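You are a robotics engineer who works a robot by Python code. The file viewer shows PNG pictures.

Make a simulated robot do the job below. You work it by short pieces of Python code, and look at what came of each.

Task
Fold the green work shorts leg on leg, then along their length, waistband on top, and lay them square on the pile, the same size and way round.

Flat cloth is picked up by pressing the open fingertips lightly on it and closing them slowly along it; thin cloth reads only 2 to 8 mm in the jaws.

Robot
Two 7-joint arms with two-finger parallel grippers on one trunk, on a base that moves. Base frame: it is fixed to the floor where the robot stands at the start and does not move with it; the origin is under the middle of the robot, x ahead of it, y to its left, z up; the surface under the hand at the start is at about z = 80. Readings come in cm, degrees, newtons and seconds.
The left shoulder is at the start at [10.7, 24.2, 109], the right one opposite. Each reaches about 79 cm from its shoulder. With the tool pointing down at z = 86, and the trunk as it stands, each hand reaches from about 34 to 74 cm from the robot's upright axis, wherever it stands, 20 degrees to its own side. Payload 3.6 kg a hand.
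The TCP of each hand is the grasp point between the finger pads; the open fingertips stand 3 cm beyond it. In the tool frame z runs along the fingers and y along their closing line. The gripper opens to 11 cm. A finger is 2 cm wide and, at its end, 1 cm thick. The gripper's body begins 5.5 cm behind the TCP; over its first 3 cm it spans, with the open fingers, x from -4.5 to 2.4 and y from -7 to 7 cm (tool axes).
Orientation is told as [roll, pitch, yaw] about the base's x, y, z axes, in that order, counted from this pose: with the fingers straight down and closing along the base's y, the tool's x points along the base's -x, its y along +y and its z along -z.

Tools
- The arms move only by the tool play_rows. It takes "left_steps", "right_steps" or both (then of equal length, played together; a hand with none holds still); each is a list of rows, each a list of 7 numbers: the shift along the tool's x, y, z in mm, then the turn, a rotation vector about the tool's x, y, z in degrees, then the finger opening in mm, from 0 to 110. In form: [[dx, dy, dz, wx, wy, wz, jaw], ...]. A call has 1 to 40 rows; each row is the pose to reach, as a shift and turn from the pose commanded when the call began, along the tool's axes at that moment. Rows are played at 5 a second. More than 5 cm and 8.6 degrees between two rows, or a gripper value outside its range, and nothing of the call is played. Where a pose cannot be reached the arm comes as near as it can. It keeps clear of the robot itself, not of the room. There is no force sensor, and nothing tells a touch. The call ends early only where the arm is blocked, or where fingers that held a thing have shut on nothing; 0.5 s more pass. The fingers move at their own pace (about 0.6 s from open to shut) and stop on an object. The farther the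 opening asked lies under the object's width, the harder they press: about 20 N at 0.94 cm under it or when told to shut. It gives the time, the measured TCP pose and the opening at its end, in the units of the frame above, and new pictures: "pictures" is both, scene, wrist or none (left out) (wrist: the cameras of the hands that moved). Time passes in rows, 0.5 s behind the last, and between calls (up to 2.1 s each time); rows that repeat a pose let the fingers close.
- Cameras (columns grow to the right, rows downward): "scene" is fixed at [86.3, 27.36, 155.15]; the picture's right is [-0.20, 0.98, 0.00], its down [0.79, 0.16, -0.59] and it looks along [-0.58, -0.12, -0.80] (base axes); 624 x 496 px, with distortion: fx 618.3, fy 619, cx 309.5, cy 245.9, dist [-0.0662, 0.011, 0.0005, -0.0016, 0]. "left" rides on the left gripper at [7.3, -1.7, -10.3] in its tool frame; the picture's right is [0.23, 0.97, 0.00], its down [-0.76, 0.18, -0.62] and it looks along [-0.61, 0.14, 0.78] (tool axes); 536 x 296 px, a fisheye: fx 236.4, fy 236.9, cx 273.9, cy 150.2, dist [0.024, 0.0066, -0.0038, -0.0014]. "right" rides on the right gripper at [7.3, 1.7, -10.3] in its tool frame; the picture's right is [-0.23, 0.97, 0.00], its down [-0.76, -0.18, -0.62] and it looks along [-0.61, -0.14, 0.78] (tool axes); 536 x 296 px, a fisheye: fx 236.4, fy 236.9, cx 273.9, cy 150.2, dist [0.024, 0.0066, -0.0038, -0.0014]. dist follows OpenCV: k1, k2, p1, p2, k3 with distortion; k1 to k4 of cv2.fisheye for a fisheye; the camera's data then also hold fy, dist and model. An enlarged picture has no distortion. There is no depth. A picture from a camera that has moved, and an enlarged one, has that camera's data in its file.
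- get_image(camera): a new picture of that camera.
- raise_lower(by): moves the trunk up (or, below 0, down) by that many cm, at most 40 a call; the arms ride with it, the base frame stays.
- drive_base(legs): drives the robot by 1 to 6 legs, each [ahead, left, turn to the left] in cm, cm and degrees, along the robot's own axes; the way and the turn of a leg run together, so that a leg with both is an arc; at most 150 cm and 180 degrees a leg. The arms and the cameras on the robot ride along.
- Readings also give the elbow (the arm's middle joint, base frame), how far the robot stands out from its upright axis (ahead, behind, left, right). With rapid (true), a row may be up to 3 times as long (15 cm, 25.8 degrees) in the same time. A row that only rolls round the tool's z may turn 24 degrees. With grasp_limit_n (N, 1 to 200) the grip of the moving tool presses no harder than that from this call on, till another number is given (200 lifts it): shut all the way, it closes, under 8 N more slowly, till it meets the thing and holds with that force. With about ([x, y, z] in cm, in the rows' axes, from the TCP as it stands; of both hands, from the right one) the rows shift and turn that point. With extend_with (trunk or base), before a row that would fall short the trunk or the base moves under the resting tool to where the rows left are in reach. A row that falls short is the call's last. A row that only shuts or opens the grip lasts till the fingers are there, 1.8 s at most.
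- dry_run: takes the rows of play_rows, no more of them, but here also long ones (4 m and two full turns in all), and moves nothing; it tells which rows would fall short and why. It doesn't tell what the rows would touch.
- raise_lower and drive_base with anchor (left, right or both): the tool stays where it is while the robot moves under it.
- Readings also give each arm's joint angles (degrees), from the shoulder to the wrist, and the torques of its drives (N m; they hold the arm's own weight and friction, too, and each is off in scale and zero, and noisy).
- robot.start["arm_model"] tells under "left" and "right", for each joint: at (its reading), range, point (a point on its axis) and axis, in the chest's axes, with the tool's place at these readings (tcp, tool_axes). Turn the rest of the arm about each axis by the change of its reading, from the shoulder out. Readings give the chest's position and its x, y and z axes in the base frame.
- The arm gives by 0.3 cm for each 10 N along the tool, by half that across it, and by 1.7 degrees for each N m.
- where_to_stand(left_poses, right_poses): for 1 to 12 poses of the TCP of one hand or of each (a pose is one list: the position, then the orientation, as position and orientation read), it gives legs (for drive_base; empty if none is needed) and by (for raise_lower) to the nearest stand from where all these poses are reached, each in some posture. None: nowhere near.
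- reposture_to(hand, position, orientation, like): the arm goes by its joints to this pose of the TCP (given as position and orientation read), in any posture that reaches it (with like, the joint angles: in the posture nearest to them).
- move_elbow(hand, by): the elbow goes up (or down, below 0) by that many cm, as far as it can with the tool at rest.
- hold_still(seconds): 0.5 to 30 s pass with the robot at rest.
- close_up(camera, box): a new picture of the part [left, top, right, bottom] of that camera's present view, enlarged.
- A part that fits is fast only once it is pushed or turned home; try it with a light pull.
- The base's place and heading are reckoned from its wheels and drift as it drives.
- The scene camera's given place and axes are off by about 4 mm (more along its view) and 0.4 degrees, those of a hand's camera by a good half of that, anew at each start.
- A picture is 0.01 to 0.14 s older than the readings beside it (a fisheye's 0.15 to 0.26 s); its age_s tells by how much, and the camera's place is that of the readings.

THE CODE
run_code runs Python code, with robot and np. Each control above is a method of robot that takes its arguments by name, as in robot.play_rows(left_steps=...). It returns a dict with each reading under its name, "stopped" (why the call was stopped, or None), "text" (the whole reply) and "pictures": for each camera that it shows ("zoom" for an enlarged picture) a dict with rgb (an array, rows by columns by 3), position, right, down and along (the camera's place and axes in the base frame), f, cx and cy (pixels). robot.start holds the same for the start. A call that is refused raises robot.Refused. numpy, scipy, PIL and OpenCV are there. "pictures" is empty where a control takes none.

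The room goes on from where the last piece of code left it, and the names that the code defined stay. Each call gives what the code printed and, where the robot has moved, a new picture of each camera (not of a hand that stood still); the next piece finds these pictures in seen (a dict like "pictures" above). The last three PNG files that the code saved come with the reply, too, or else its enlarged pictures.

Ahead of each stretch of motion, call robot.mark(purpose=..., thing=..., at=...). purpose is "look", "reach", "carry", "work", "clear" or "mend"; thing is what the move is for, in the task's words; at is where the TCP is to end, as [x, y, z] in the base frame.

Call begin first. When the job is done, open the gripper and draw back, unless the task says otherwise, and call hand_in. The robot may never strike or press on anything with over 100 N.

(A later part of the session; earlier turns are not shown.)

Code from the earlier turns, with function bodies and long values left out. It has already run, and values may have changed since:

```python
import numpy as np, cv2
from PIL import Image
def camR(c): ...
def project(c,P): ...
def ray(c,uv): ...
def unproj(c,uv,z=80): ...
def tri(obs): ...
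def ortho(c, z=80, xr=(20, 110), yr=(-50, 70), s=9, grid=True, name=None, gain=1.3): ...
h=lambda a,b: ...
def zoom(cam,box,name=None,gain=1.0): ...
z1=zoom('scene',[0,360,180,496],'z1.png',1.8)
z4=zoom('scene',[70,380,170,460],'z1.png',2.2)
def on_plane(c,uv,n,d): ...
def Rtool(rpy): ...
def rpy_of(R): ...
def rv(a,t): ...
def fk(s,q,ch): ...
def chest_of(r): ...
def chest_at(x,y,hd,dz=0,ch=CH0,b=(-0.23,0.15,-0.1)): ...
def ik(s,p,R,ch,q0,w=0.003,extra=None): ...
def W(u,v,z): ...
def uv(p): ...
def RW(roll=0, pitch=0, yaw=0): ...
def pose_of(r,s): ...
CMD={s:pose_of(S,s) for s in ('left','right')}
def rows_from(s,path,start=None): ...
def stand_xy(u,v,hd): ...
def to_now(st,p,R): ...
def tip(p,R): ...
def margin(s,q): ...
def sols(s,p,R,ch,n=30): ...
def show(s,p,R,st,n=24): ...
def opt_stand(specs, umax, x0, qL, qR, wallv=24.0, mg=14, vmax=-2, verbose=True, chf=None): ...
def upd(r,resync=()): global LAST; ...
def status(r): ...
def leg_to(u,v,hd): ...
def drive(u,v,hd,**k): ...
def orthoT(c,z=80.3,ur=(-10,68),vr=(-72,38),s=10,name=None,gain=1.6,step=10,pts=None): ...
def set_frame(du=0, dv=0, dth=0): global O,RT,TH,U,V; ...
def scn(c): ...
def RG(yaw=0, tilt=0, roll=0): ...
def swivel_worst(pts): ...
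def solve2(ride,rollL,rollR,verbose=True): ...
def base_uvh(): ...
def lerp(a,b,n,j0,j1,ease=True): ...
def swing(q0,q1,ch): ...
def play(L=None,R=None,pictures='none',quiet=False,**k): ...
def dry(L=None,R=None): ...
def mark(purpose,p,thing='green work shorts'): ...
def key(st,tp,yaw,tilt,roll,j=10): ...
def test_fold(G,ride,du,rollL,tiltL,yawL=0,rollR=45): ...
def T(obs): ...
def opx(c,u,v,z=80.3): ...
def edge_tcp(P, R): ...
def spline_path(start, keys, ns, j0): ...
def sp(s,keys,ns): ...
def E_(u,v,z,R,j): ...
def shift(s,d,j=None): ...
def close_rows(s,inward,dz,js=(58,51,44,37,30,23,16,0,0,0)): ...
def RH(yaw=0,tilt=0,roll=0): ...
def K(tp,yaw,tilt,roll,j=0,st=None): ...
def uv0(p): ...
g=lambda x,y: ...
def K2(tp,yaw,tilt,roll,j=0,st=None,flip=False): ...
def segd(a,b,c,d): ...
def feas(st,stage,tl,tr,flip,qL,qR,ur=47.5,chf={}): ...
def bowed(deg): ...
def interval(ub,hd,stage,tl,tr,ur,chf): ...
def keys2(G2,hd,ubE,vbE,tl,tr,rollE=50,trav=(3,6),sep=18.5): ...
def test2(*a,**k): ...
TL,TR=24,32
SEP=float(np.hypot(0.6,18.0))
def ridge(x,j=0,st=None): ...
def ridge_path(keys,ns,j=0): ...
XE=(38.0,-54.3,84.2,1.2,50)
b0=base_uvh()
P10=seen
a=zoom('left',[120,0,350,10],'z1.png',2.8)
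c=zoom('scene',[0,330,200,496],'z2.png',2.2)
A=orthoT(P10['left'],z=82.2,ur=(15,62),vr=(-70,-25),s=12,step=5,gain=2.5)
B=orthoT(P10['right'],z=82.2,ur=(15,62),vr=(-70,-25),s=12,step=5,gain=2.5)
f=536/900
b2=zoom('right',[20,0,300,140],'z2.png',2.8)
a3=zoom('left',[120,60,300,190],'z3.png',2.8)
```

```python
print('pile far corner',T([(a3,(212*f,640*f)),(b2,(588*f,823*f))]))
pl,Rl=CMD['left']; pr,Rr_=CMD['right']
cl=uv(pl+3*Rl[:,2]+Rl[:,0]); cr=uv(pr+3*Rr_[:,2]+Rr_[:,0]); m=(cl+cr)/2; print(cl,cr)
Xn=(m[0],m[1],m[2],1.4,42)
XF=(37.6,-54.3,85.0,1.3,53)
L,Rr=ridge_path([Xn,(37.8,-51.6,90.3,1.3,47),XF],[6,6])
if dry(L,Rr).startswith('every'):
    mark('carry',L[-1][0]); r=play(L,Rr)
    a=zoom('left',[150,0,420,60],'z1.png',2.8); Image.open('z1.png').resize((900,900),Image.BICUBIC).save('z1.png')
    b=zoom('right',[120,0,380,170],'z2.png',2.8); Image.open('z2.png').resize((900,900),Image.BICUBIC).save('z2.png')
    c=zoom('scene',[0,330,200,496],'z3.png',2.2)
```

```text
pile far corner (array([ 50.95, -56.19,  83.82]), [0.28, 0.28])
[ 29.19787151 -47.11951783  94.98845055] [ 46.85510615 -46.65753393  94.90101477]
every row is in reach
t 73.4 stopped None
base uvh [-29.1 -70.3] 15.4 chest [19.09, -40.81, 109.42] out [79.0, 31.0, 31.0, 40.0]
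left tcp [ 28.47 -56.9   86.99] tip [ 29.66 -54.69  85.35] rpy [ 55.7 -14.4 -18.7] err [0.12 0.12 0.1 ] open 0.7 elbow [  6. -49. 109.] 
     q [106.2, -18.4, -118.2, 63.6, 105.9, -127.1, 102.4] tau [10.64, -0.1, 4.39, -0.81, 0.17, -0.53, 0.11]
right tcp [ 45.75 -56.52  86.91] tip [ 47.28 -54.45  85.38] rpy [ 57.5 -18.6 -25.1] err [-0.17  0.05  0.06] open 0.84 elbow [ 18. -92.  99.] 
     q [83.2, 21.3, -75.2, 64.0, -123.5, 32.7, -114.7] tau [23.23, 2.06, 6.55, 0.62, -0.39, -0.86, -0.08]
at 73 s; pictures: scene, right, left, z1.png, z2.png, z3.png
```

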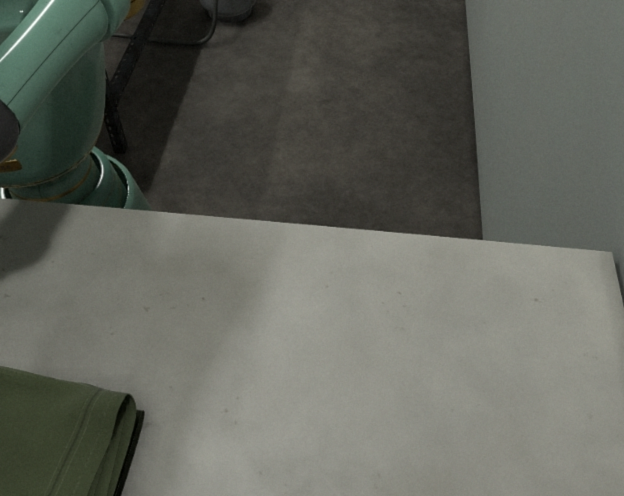

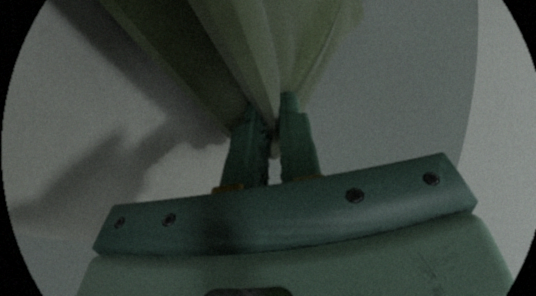

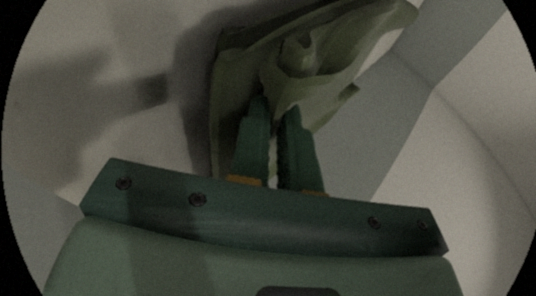

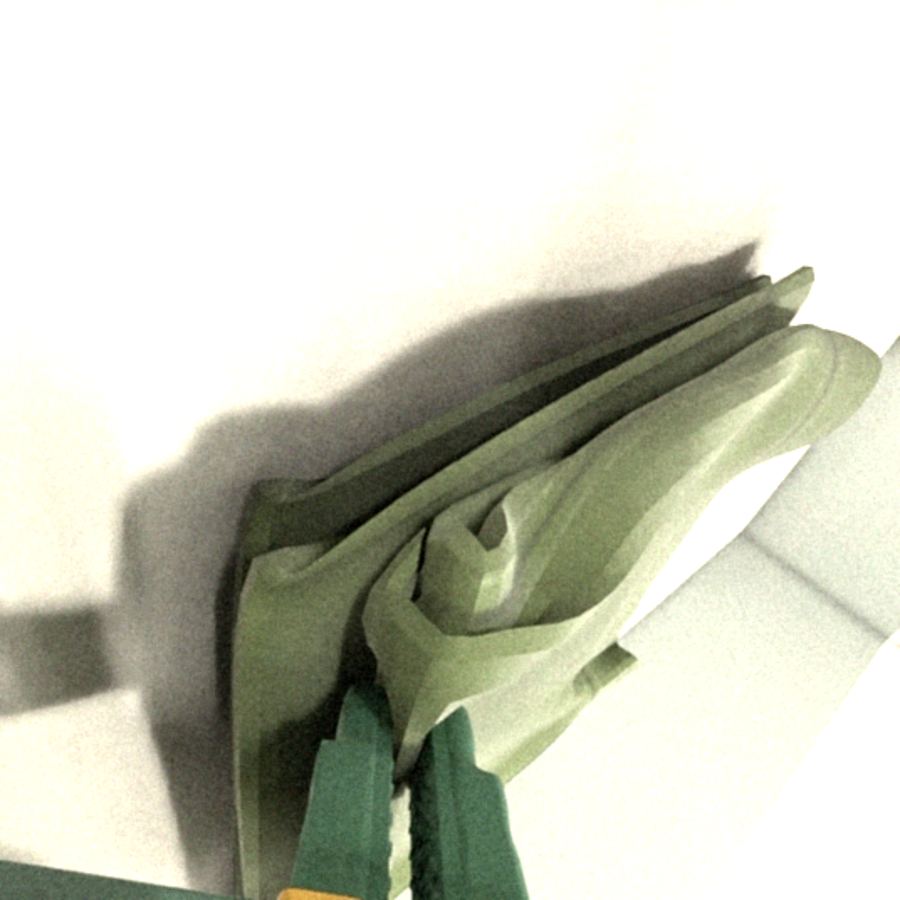

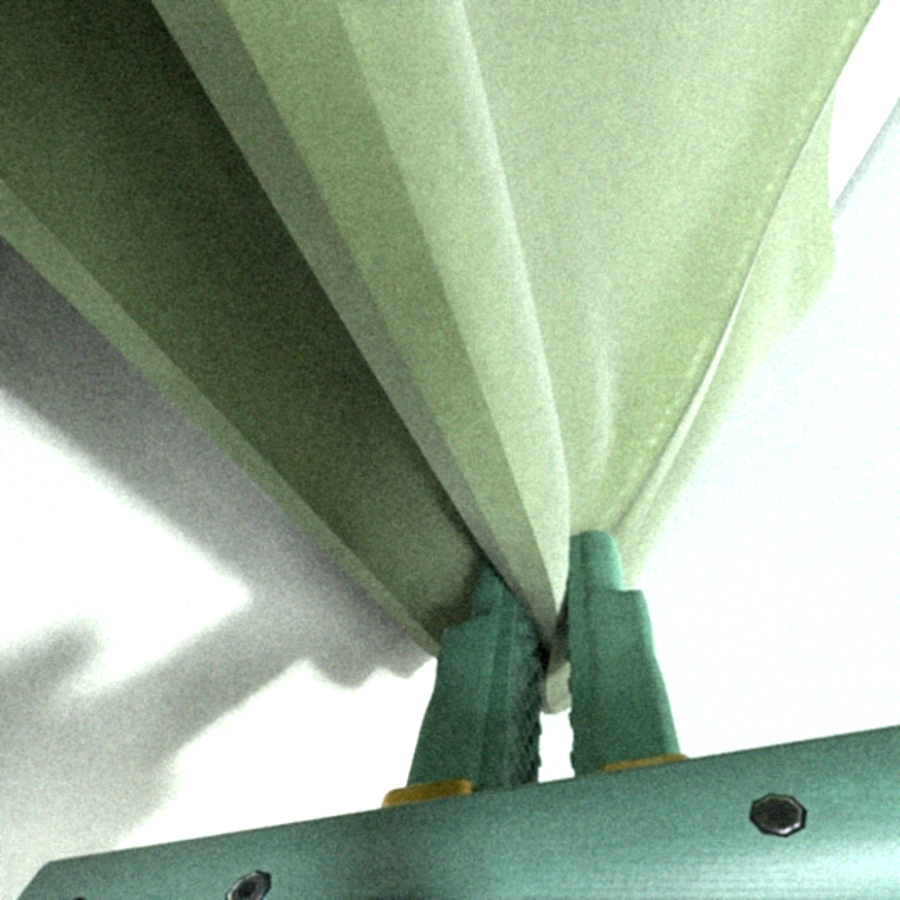

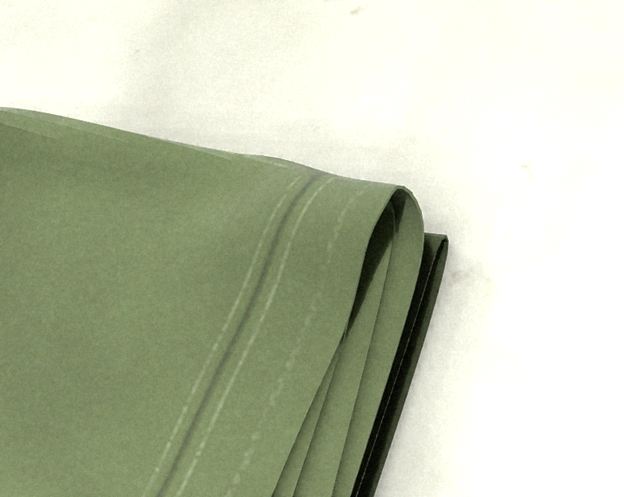

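```python
cs=scn(c)
for z in (82.3,82.8): print('lowest waist layer',z,uv(unproj(cs,[(424,232),(360,495)],z)).round(1).tolist())
for z in (83.5,84.5): print('top layer edge',z,uv(unproj(cs,[(365,250),(273,495)],z)).round(1).tolist())
print('pile top edge',uv0(unproj(z1,[(462,140),(357,495)],82)).round(1).tolist())
print('waist near end',T([(cs,(402,187)),(a,(868*f,345*f))]))
print('pile near-left',[uv(unproj(a,[(810*f,268*f)],z)).round(1).tolist() for z in (81.9,82.5)])
print('pile near-right',[uv(unproj(a,[(252*f,560*f),(233*f,700*f),(240*f,895*f)],z)).round(1).tolist() for z in (82.0,82.5)])
print('my fold near end',[uv(unproj(a,[(366*f,610*f)],z)).round(1).tolist() for z in (83,84)],uv(a['position']))
```

```text
lowest waist layer 82.3 [[26.1, -30.0, 82.3], [36.8, -29.5, 82.3]]
lowest waist layer 82.8 [[26.3, -29.8, 82.8], [36.9, -29.3, 82.8]]
top layer edge 83.5 [[27.6, -31.8, 83.5], [37.4, -32.4, 83.5]]
top layer edge 84.5 [[27.9, -31.4, 84.5], [37.6, -32.0, 84.5]]
pile top edge [[24.5, -31.0, 82.0], [37.2, -31.0, 82.0]]
waist near end (array([ 25.62, -30.07,  86.23]), [0.16, 0.16])
pile near-left [[[25.5, -25.8, 81.9]], [[24.9, -28.7, 82.5]]]
pile near-right [[[26.2, -56.6, 82.0], [30.1, -57.2, 82.0], [44.1, -57.1, 82.0]], [[25.6, -57.0, 82.5], [29.3, -57.6, 82.5], [42.3, -57.5, 82.5]]]
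my fold near end [[[28.2, -53.9, 83.0]], [[26.6, -55.3, 84.0]]] [ 17.6523427  -63.25395761  89.5       ]
at 73 s; pictures: none, as the robot has not moved
```

```python
def rel(vl,zl,phi,j,du=0,dt=0):
    c,s_=np.cos(np.radians(phi)),np.sin(np.radians(phi)); out=[]
    for sg,t in ((-1,TL),(1,TR)):
        R=RH(1.3,t-dt,phi); d=np.array([np.cos(np.radians(1.3)),np.sin(np.radians(1.3))])*SEP/2
        out.append((W(37.6+du+sg*d[0],vl+sg*d[1],zl)+j/20*R[:,1]-3*R[:,2]-R[:,0],R,j))
    return out
seq=[(-54.55,84.55,53,18),(-54.55,84.45,53,30),(-54.55,84.45,53,42),(-54.6,84.45,53,46),(-55.4,84.5,51,46),(-56.6,84.6,48,46),(-57.9,84.8,45,46),(-59.1,85.4,42,46),(-60,86.8,38,46),(-60.3,89.2,34,46,-.5,0),(-60,92.2,29,46,-1.5,2),(-59.3,95.2,24,46,-3,4),(-58.5,97.7,20,46,-4.5,6),(-58,99,18,46,-5.3,7)]
o=[rel(*s) for s in seq]; L=[x[0] for x in o]; Rr=[x[1] for x in o]
if dry(L,Rr).startswith('every'):
    mark('clear',L[-1][0]); r=play(L,Rr)
```

```text
every row is in reach
t 76.7 stopped None
base uvh [-29.1 -70.3] 15.4 chest [19.12, -40.82, 109.38] out [74.0, 31.0, 30.0, 35.0]
left tcp [ 23.3  -57.05 102.79] tip [ 24.16 -56.14 100.06] rpy [ 18.8 -16.2  -4. ] err [-0.05 -0.06  0.07] open 4.54 elbow [  4. -38. 120.] 
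     q [124.7, 3.7, -94.1, 86.5, 129.6, -121.6, 105.5] tau [11.35, 1.35, 5.76, -1.97, -0.19, -0.45, 0.08]
right tcp [ 40.88 -56.63 102.7 ] tip [ 42.12 -55.77 100.11] rpy [ 19.6 -23.5  -7.2] err [-0.04 -0.04  0.  ] open 4.54 elbow [ 18. -87. 116.] 
     q [116.6, 12.5, -92.3, 61.8, -119.1, 83.1, -133.9] tau [21.95, 1.19, 5.86, -0.69, -0.32, -0.35, -0.06]
at 77 s; pictures: scene, right, left
```

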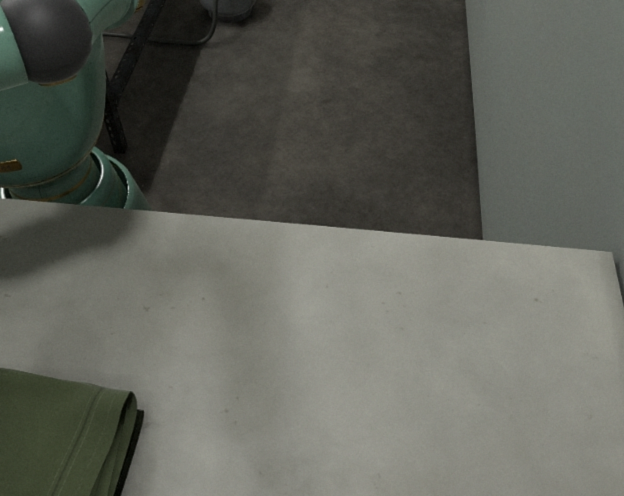

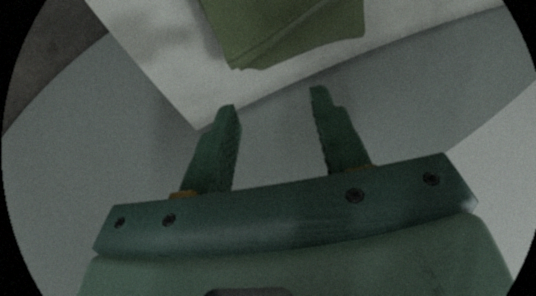

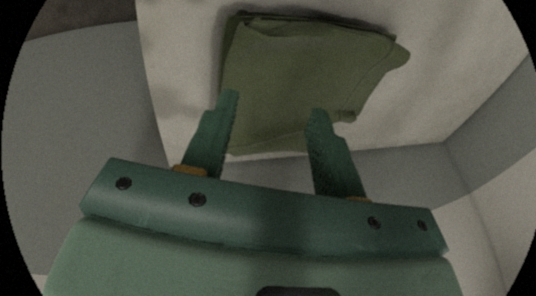

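```python
P11=seen
a=zoom('left',[205,0,425,170],'z1.png',2.2); Image.open('z1.png').resize((1000,1000),Image.BICUBIC).save('z1.png')
b=zoom('right',[170,0,400,20],'z2.png',2.2); Image.open('z2.png').resize((1000,1000),Image.BICUBIC).save('z2.png')
pile=[(24.5,-30.5),(25.6,-57.2),(52.5,-56.6),(54.3,-38),(44.2,-31)]
A=orthoT(a,z=84,ur=(18,60),vr=(-64,-22),s=15,step=5,gain=2.2,pts=pile); B=orthoT(b,z=84,ur=(18,60),vr=(-64,-22),s=15,step=5,gain=2.2,pts=pile)
Image.fromarray(np.hstack([A,B])).save('z3.png'); print(uv(a['position']),uv(b['position']))
```

```text
[ 13.33265031 -61.30468655 109.64      ] [ 29.86175601 -57.10550036 109.2       ]
at 77 s; pictures: z1.png, z2.png, z3.png
```

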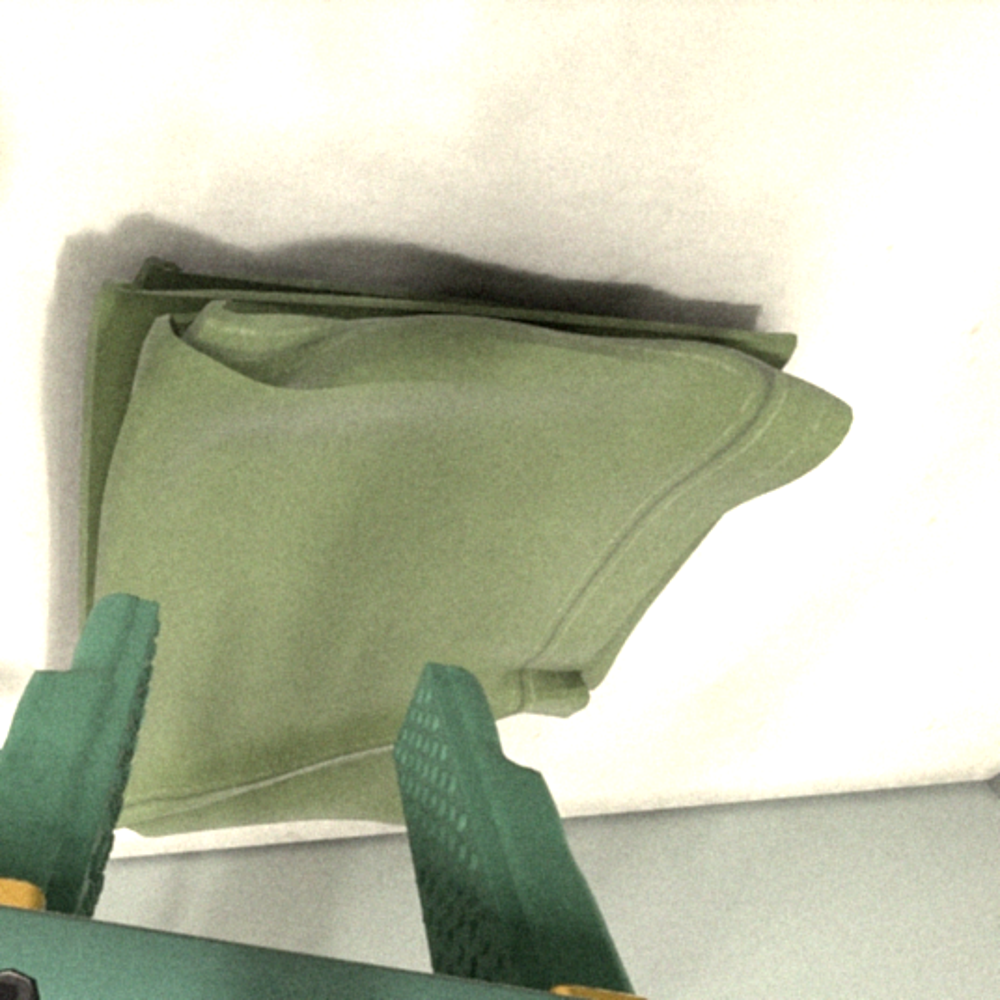

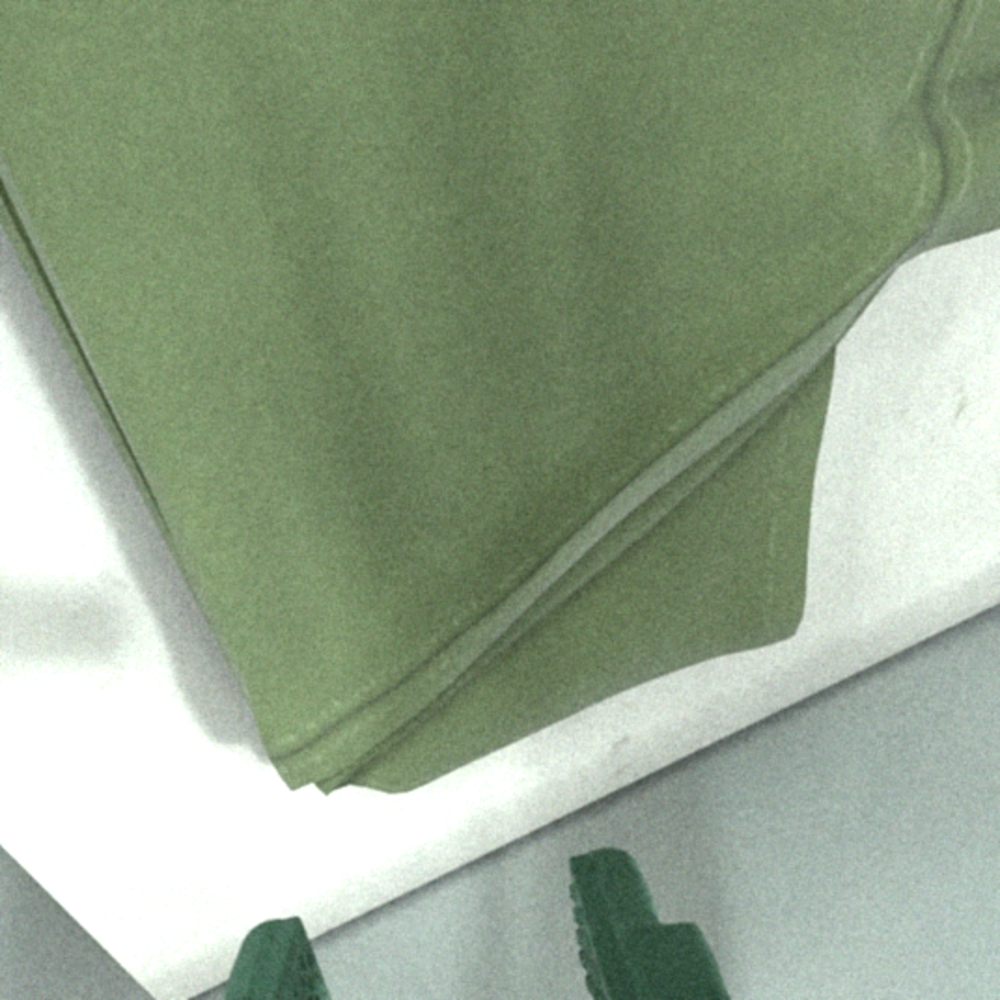

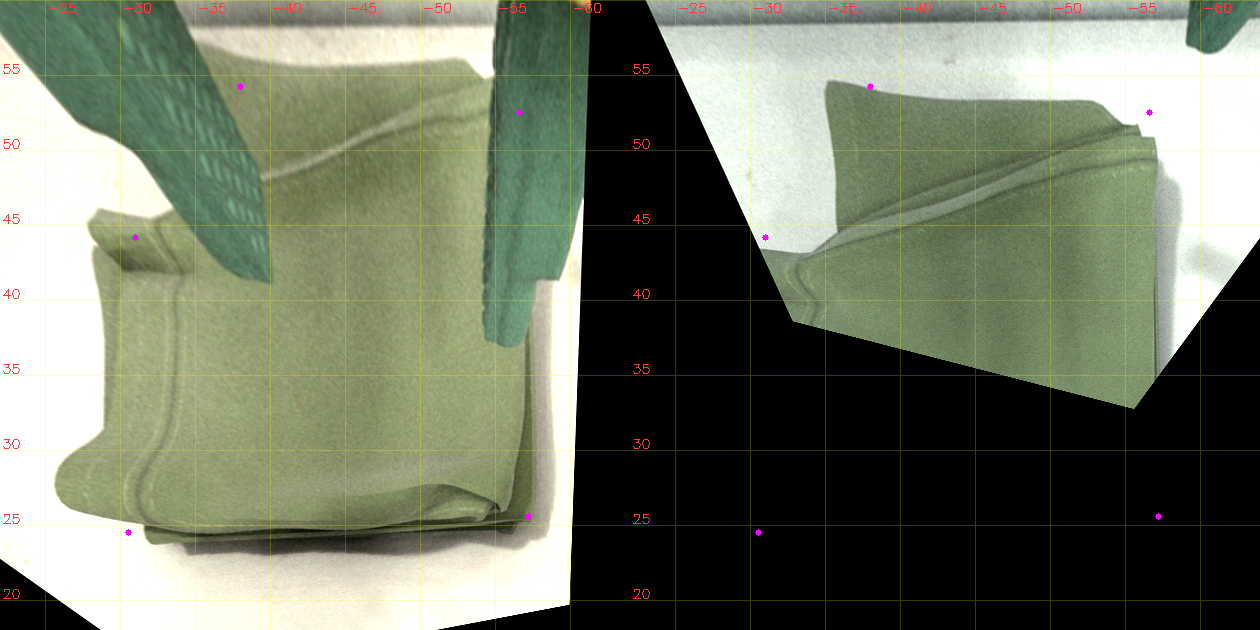

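```python
c=zoom('scene',[0,350,170,496],'z1.png',2.4)
a4=zoom('left',[215,0,330,60],'z2.png',2.6); Image.open('z2.png').resize((1000,1000),Image.BICUBIC).save('z2.png')
b4=zoom('right',[150,0,460,0+2],'z3.png',2.2); Image.open('z3.png').resize((1000,1000),Image.BICUBIC).save('z3.png')
```

```text
at 77 s; pictures: z1.png, z2.png, z3.png
```

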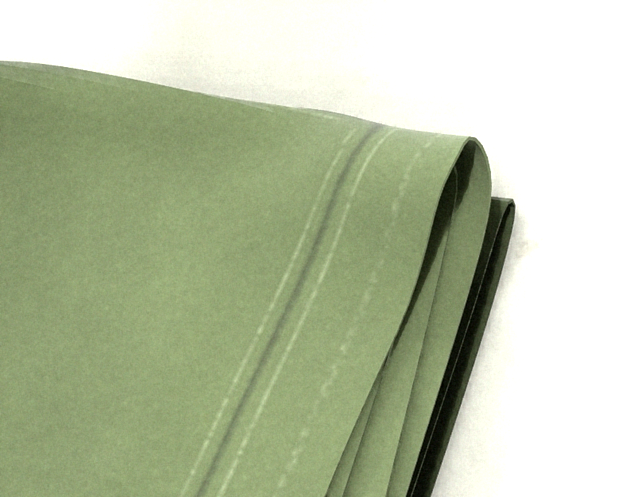

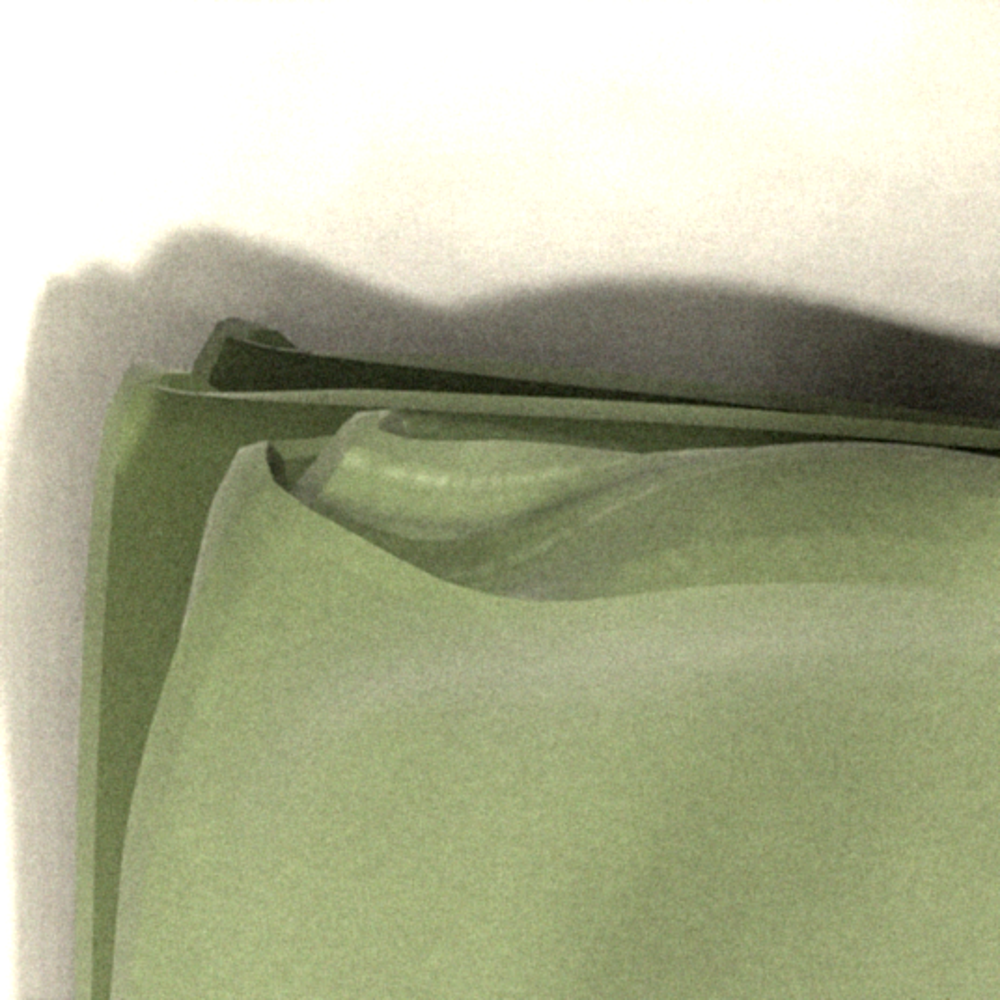

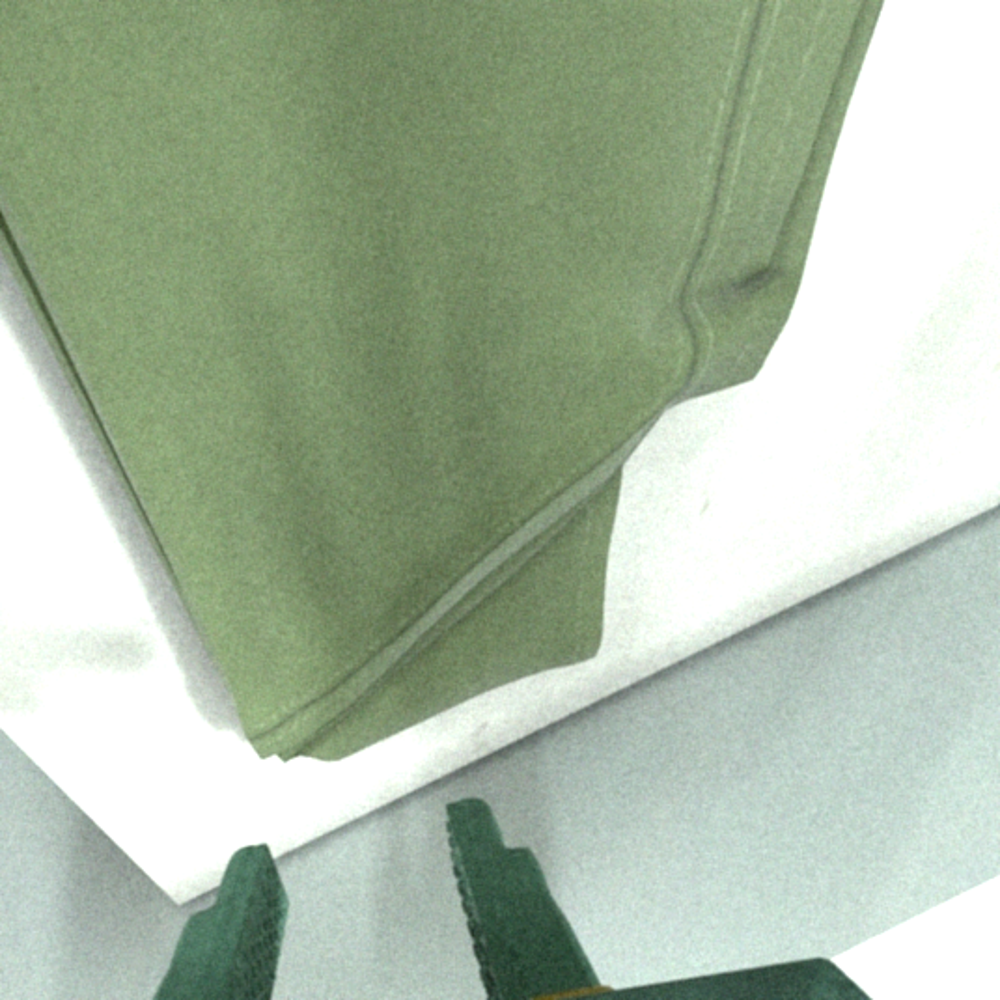

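```python
k=536/1000; cs=scn(c)
print('waist near corner',T([(cs,(474,138)),(a,(852*k,412*k))]))
print('waist far corner',T([(b4,(755*k,378*k)),(a,(572*k,716*k))]))
print('band seam far end',T([(b4,(685*k,392*k)),(a,(522*k,710*k))]))
print('leg notch',T([(b4,(335*k,760*k)),(a,(148*k,836*k))]))
print('fold far end',uv(unproj(b4,[(262*k,757*k)],83.8)).round(1),'hem far corner',uv(unproj(b4,[(597*k,657*k)],83.2)).round(1))
print('fold near end',uv(unproj(a,[(160*k,318*k)],84.5)).round(1),'pile near corners',uv(unproj(a,[(103*k,283*k),(795*k,335*k)],82.3)).round(1))
print('lowest waist layer',uv(unproj(cs,[(491,200),(410,495)],82.5)).round(1),'top',uv(unproj(cs,[(400,330),(325,495)],83.3)).round(1))
print('lower pile item corner now',uv0(unproj(c,[(513,201)],80.4)).round(2),'at start',uv0(unproj(z4,[(463,186)],80.4)).round(2))
```

```text
waist near corner (array([ 25.29, -29.68,  86.33]), [0.22, 0.22])
waist far corner (array([ 41.89, -32.52,  87.16]), [0.19, 0.19])
band seam far end (array([ 41.23, -35.97,  87.19]), [0.15, 0.15])
leg notch (array([ 49.84, -53.76,  87.7 ]), [0.21, 0.21])
fold far end [[ 50.9 -56.8  83.8]] hem far corner [[ 55.6 -34.2  83.2]]
fold near end [[ 25.8 -55.7  84.5]] pile near corners [[ 26.1 -57.   82.3]
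 [ 24.5 -30.1  82.3]]
lowest waist layer [[ 26.3 -29.8  82.5]
 [ 36.8 -29.6  82.5]] top [[ 31.6 -31.4  83.3]
 [ 37.3 -32.2  83.3]]
lower pile item corner now [[ 25.51 -29.66  80.4 ]] at start [[ 25.48 -29.6   80.4 ]]
at 77 s; pictures: none, as the robot has not moved
```

```python
aw=zoom('left',[150,110,200,185],'z1.png',1.6)
print(uv(unproj(b4,[(178*k,903*k)],80)).round(1), uv(unproj(P11['left'],[(170,168)],80)).round(1))
print('table far-right corner',T([(b4,(178*k,903*k)),(P11['left'],(170,168))]))
al=zoom('left',[330,20,470,150]); 
A=orthoT(al,z=80,ur=(30,68),vr=(-45,-5),s=15,step=5,gain=1.5); B=orthoT(b4,z=80,ur=(30,68),vr=(-45,-5),s=15,step=5,gain=1.5)
Image.fromarray(np.hstack([A,B])).save('z2.png')
A=orthoT(P11['left'],z=80,ur=(18,70),vr=(-75,-20),s=11,step=5,gain=1.6); B=orthoT(b4,z=80,ur=(18,70),vr=(-75,-20),s=11,step=5,gain=1.5)
Image.fromarray(np.hstack([A,B])).save('z3.png')
```

```text
[[ 63.3 -67.8  80. ]] [[ 65.9 -67.7  80. ]]
table far-right corner (array([ 59.5 , -66.76,  83.45]), [0.24, 0.24])
at 77 s; pictures: z1.png, z2.png, z3.png
```

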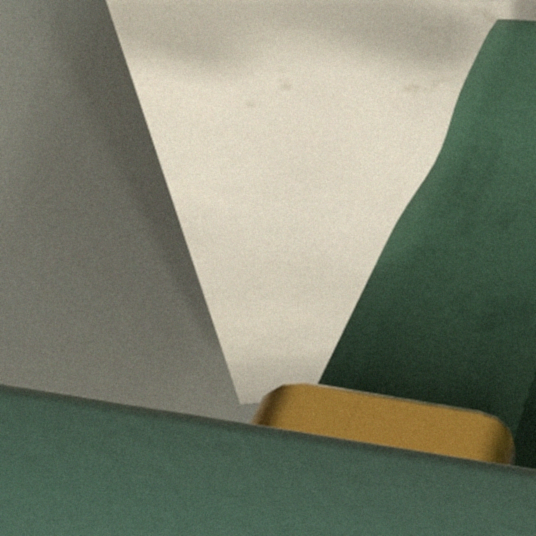

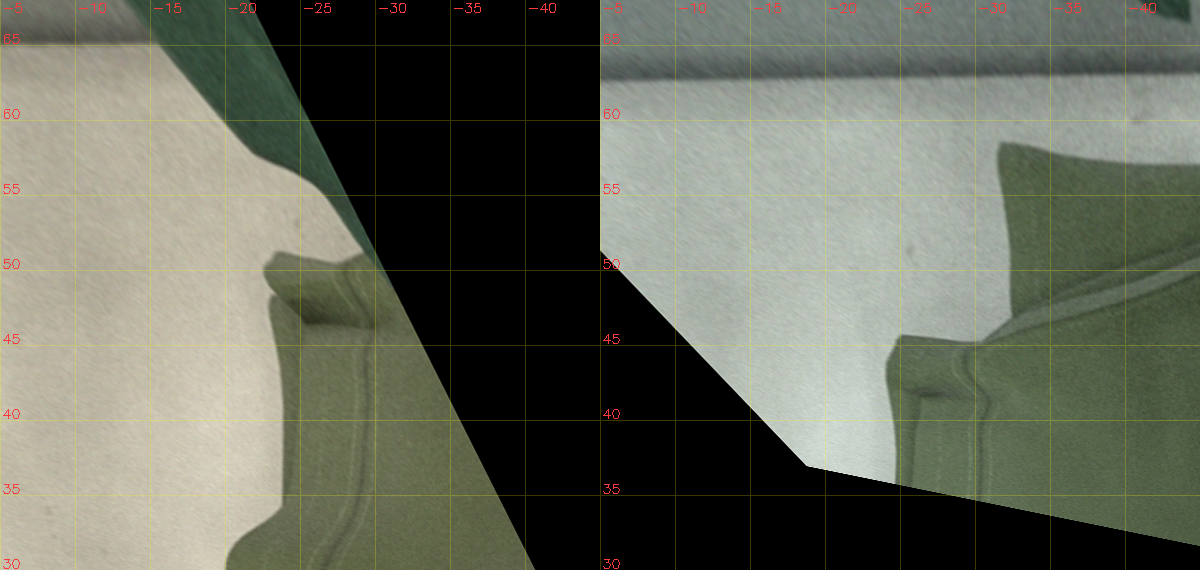

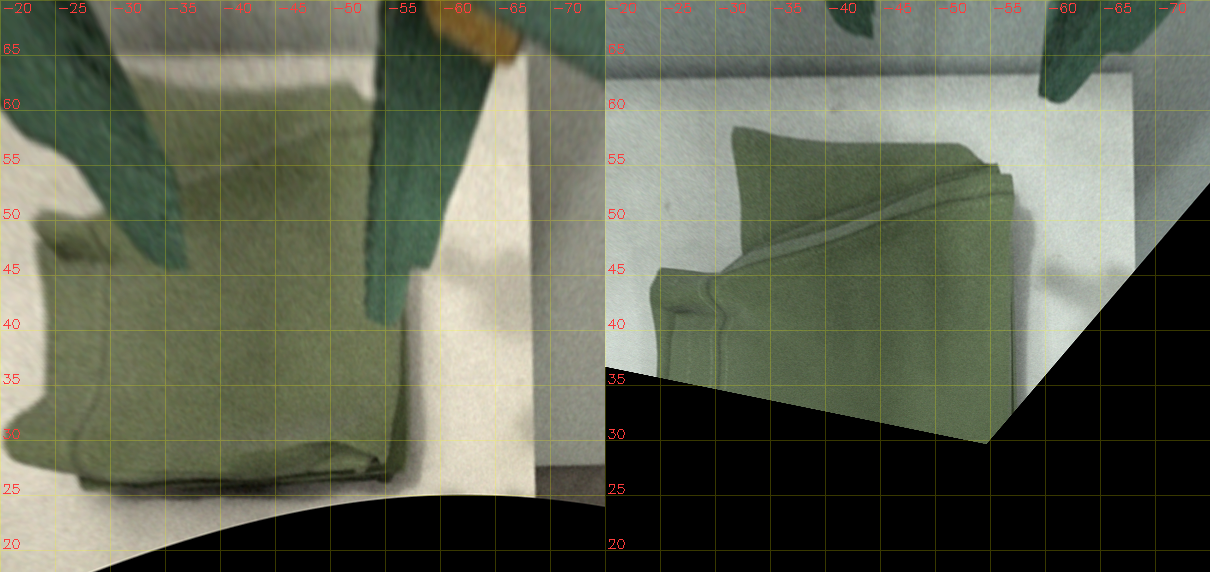

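```python
L=sp('left',[K((13,-52,101),4,12,8,110)],[7]); Rr=sp('right',[K((22,-75,101),-5,15,8,110)],[7])
if dry(L,Rr).startswith('every'):
    mark('clear',L[-1][0]); r=play(L,Rr)
    a=zoom('left',[170,40,400,190],'z1.png',2.0); b=zoom('right',[290,0,500,150],'z2.png',2.0)
```

```text
every row is in reach
Traceback (most recent call last):
  File "code73", line 4, in <module>
    mark('clear',L[-1][0]); r=play(L,Rr)
                              ~~~~^^^^^^
  File "code18", line 6, in play
    r=robot.play_rows(pictures=pictures,**a,**k)
Refused: row 3 steps farther than a row can; nothing moved
at 77 s; pictures: scene
```

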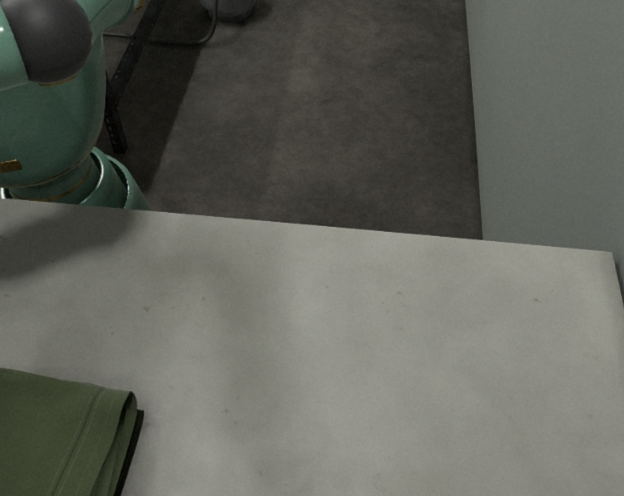

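```python
L=sp('left',[K((13,-52,101),4,12,8,110)],[10]); Rr=sp('right',[K((22,-75,101),-5,15,8,110)],[10])
if dry(L,Rr).startswith('every'):
    mark('clear',L[-1][0]); r=play(L,Rr)
    a=zoom('left',[170,40,400,190],'z1.png',2.0); b=zoom('right',[290,0,500,150],'z2.png',2.0)
```

```text
every row is in reach
t 79.3 stopped None
base uvh [-29.1 -70.3] 15.4 chest [19.09, -40.83, 109.41] out [51.0, 31.0, 39.0, 52.0]
left tcp [ 12.37 -52.48 103.92] tip [ 12.97 -52.02 101.02] rpy [  8.4 -11.9   2.1] err [-0.03 -0.03  0.01] open 10.85 elbow [ -1. -28. 122.] 
     q [130.0, 22.9, -91.4, 114.1, 140.1, -115.2, 116.1] tau [9.85, 1.04, 5.69, -1.92, -0.09, -0.29, 0.11]
right tcp [ 21.19 -75.3  103.85] tip [ 21.99 -74.97 100.98] rpy [  8.2 -14.7  -7. ] err [-0.01  0.03 -0.02] open 10.83 elbow [  14. -106.  119.] 
     q [129.8, 48.0, -92.9, 122.8, -116.2, 106.6, -117.6] tau [13.72, -1.94, 5.67, -1.95, -0.24, -0.06, -0.1]
at 79 s; pictures: scene, right, left, z1.png, z2.png
```

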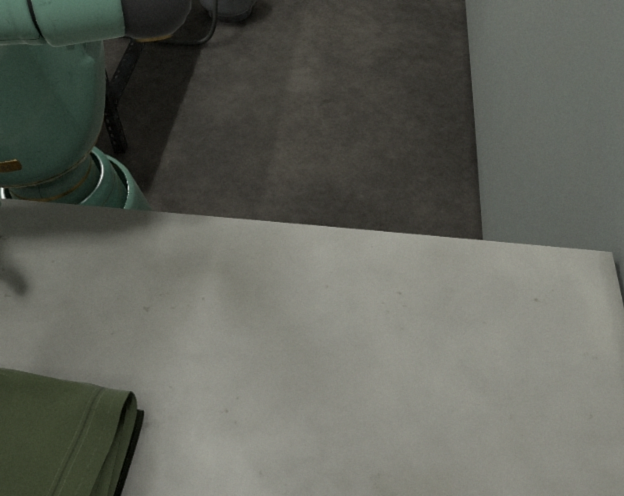

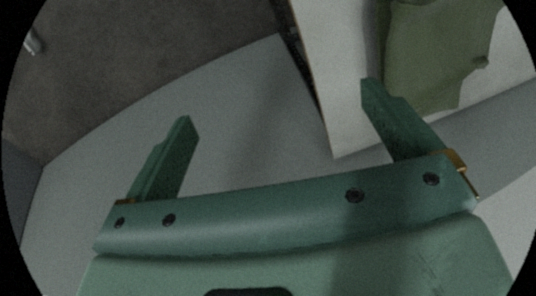

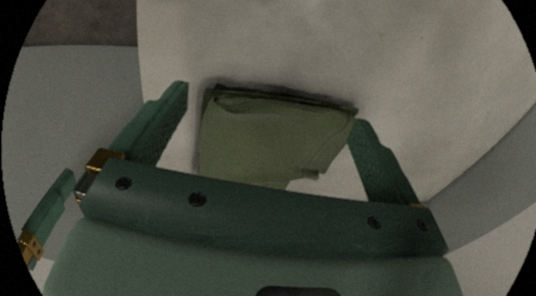

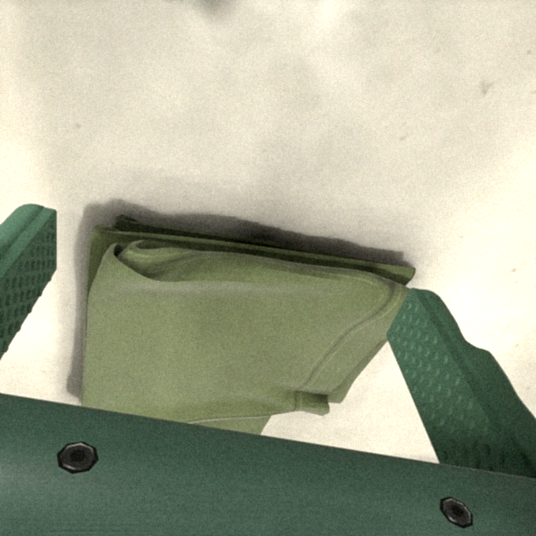

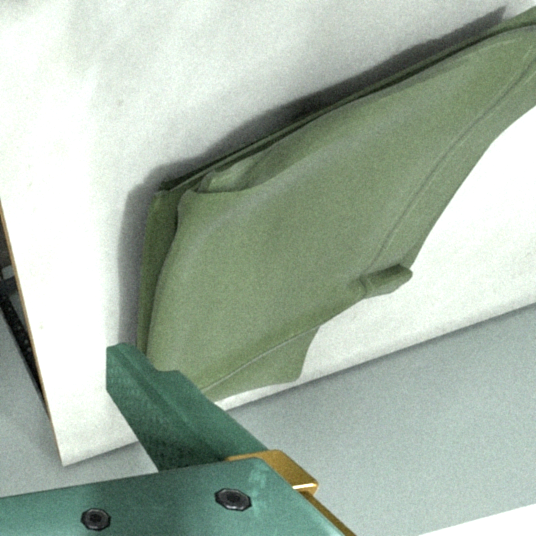

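Request:
hand_in()

```text
Handed in.
```

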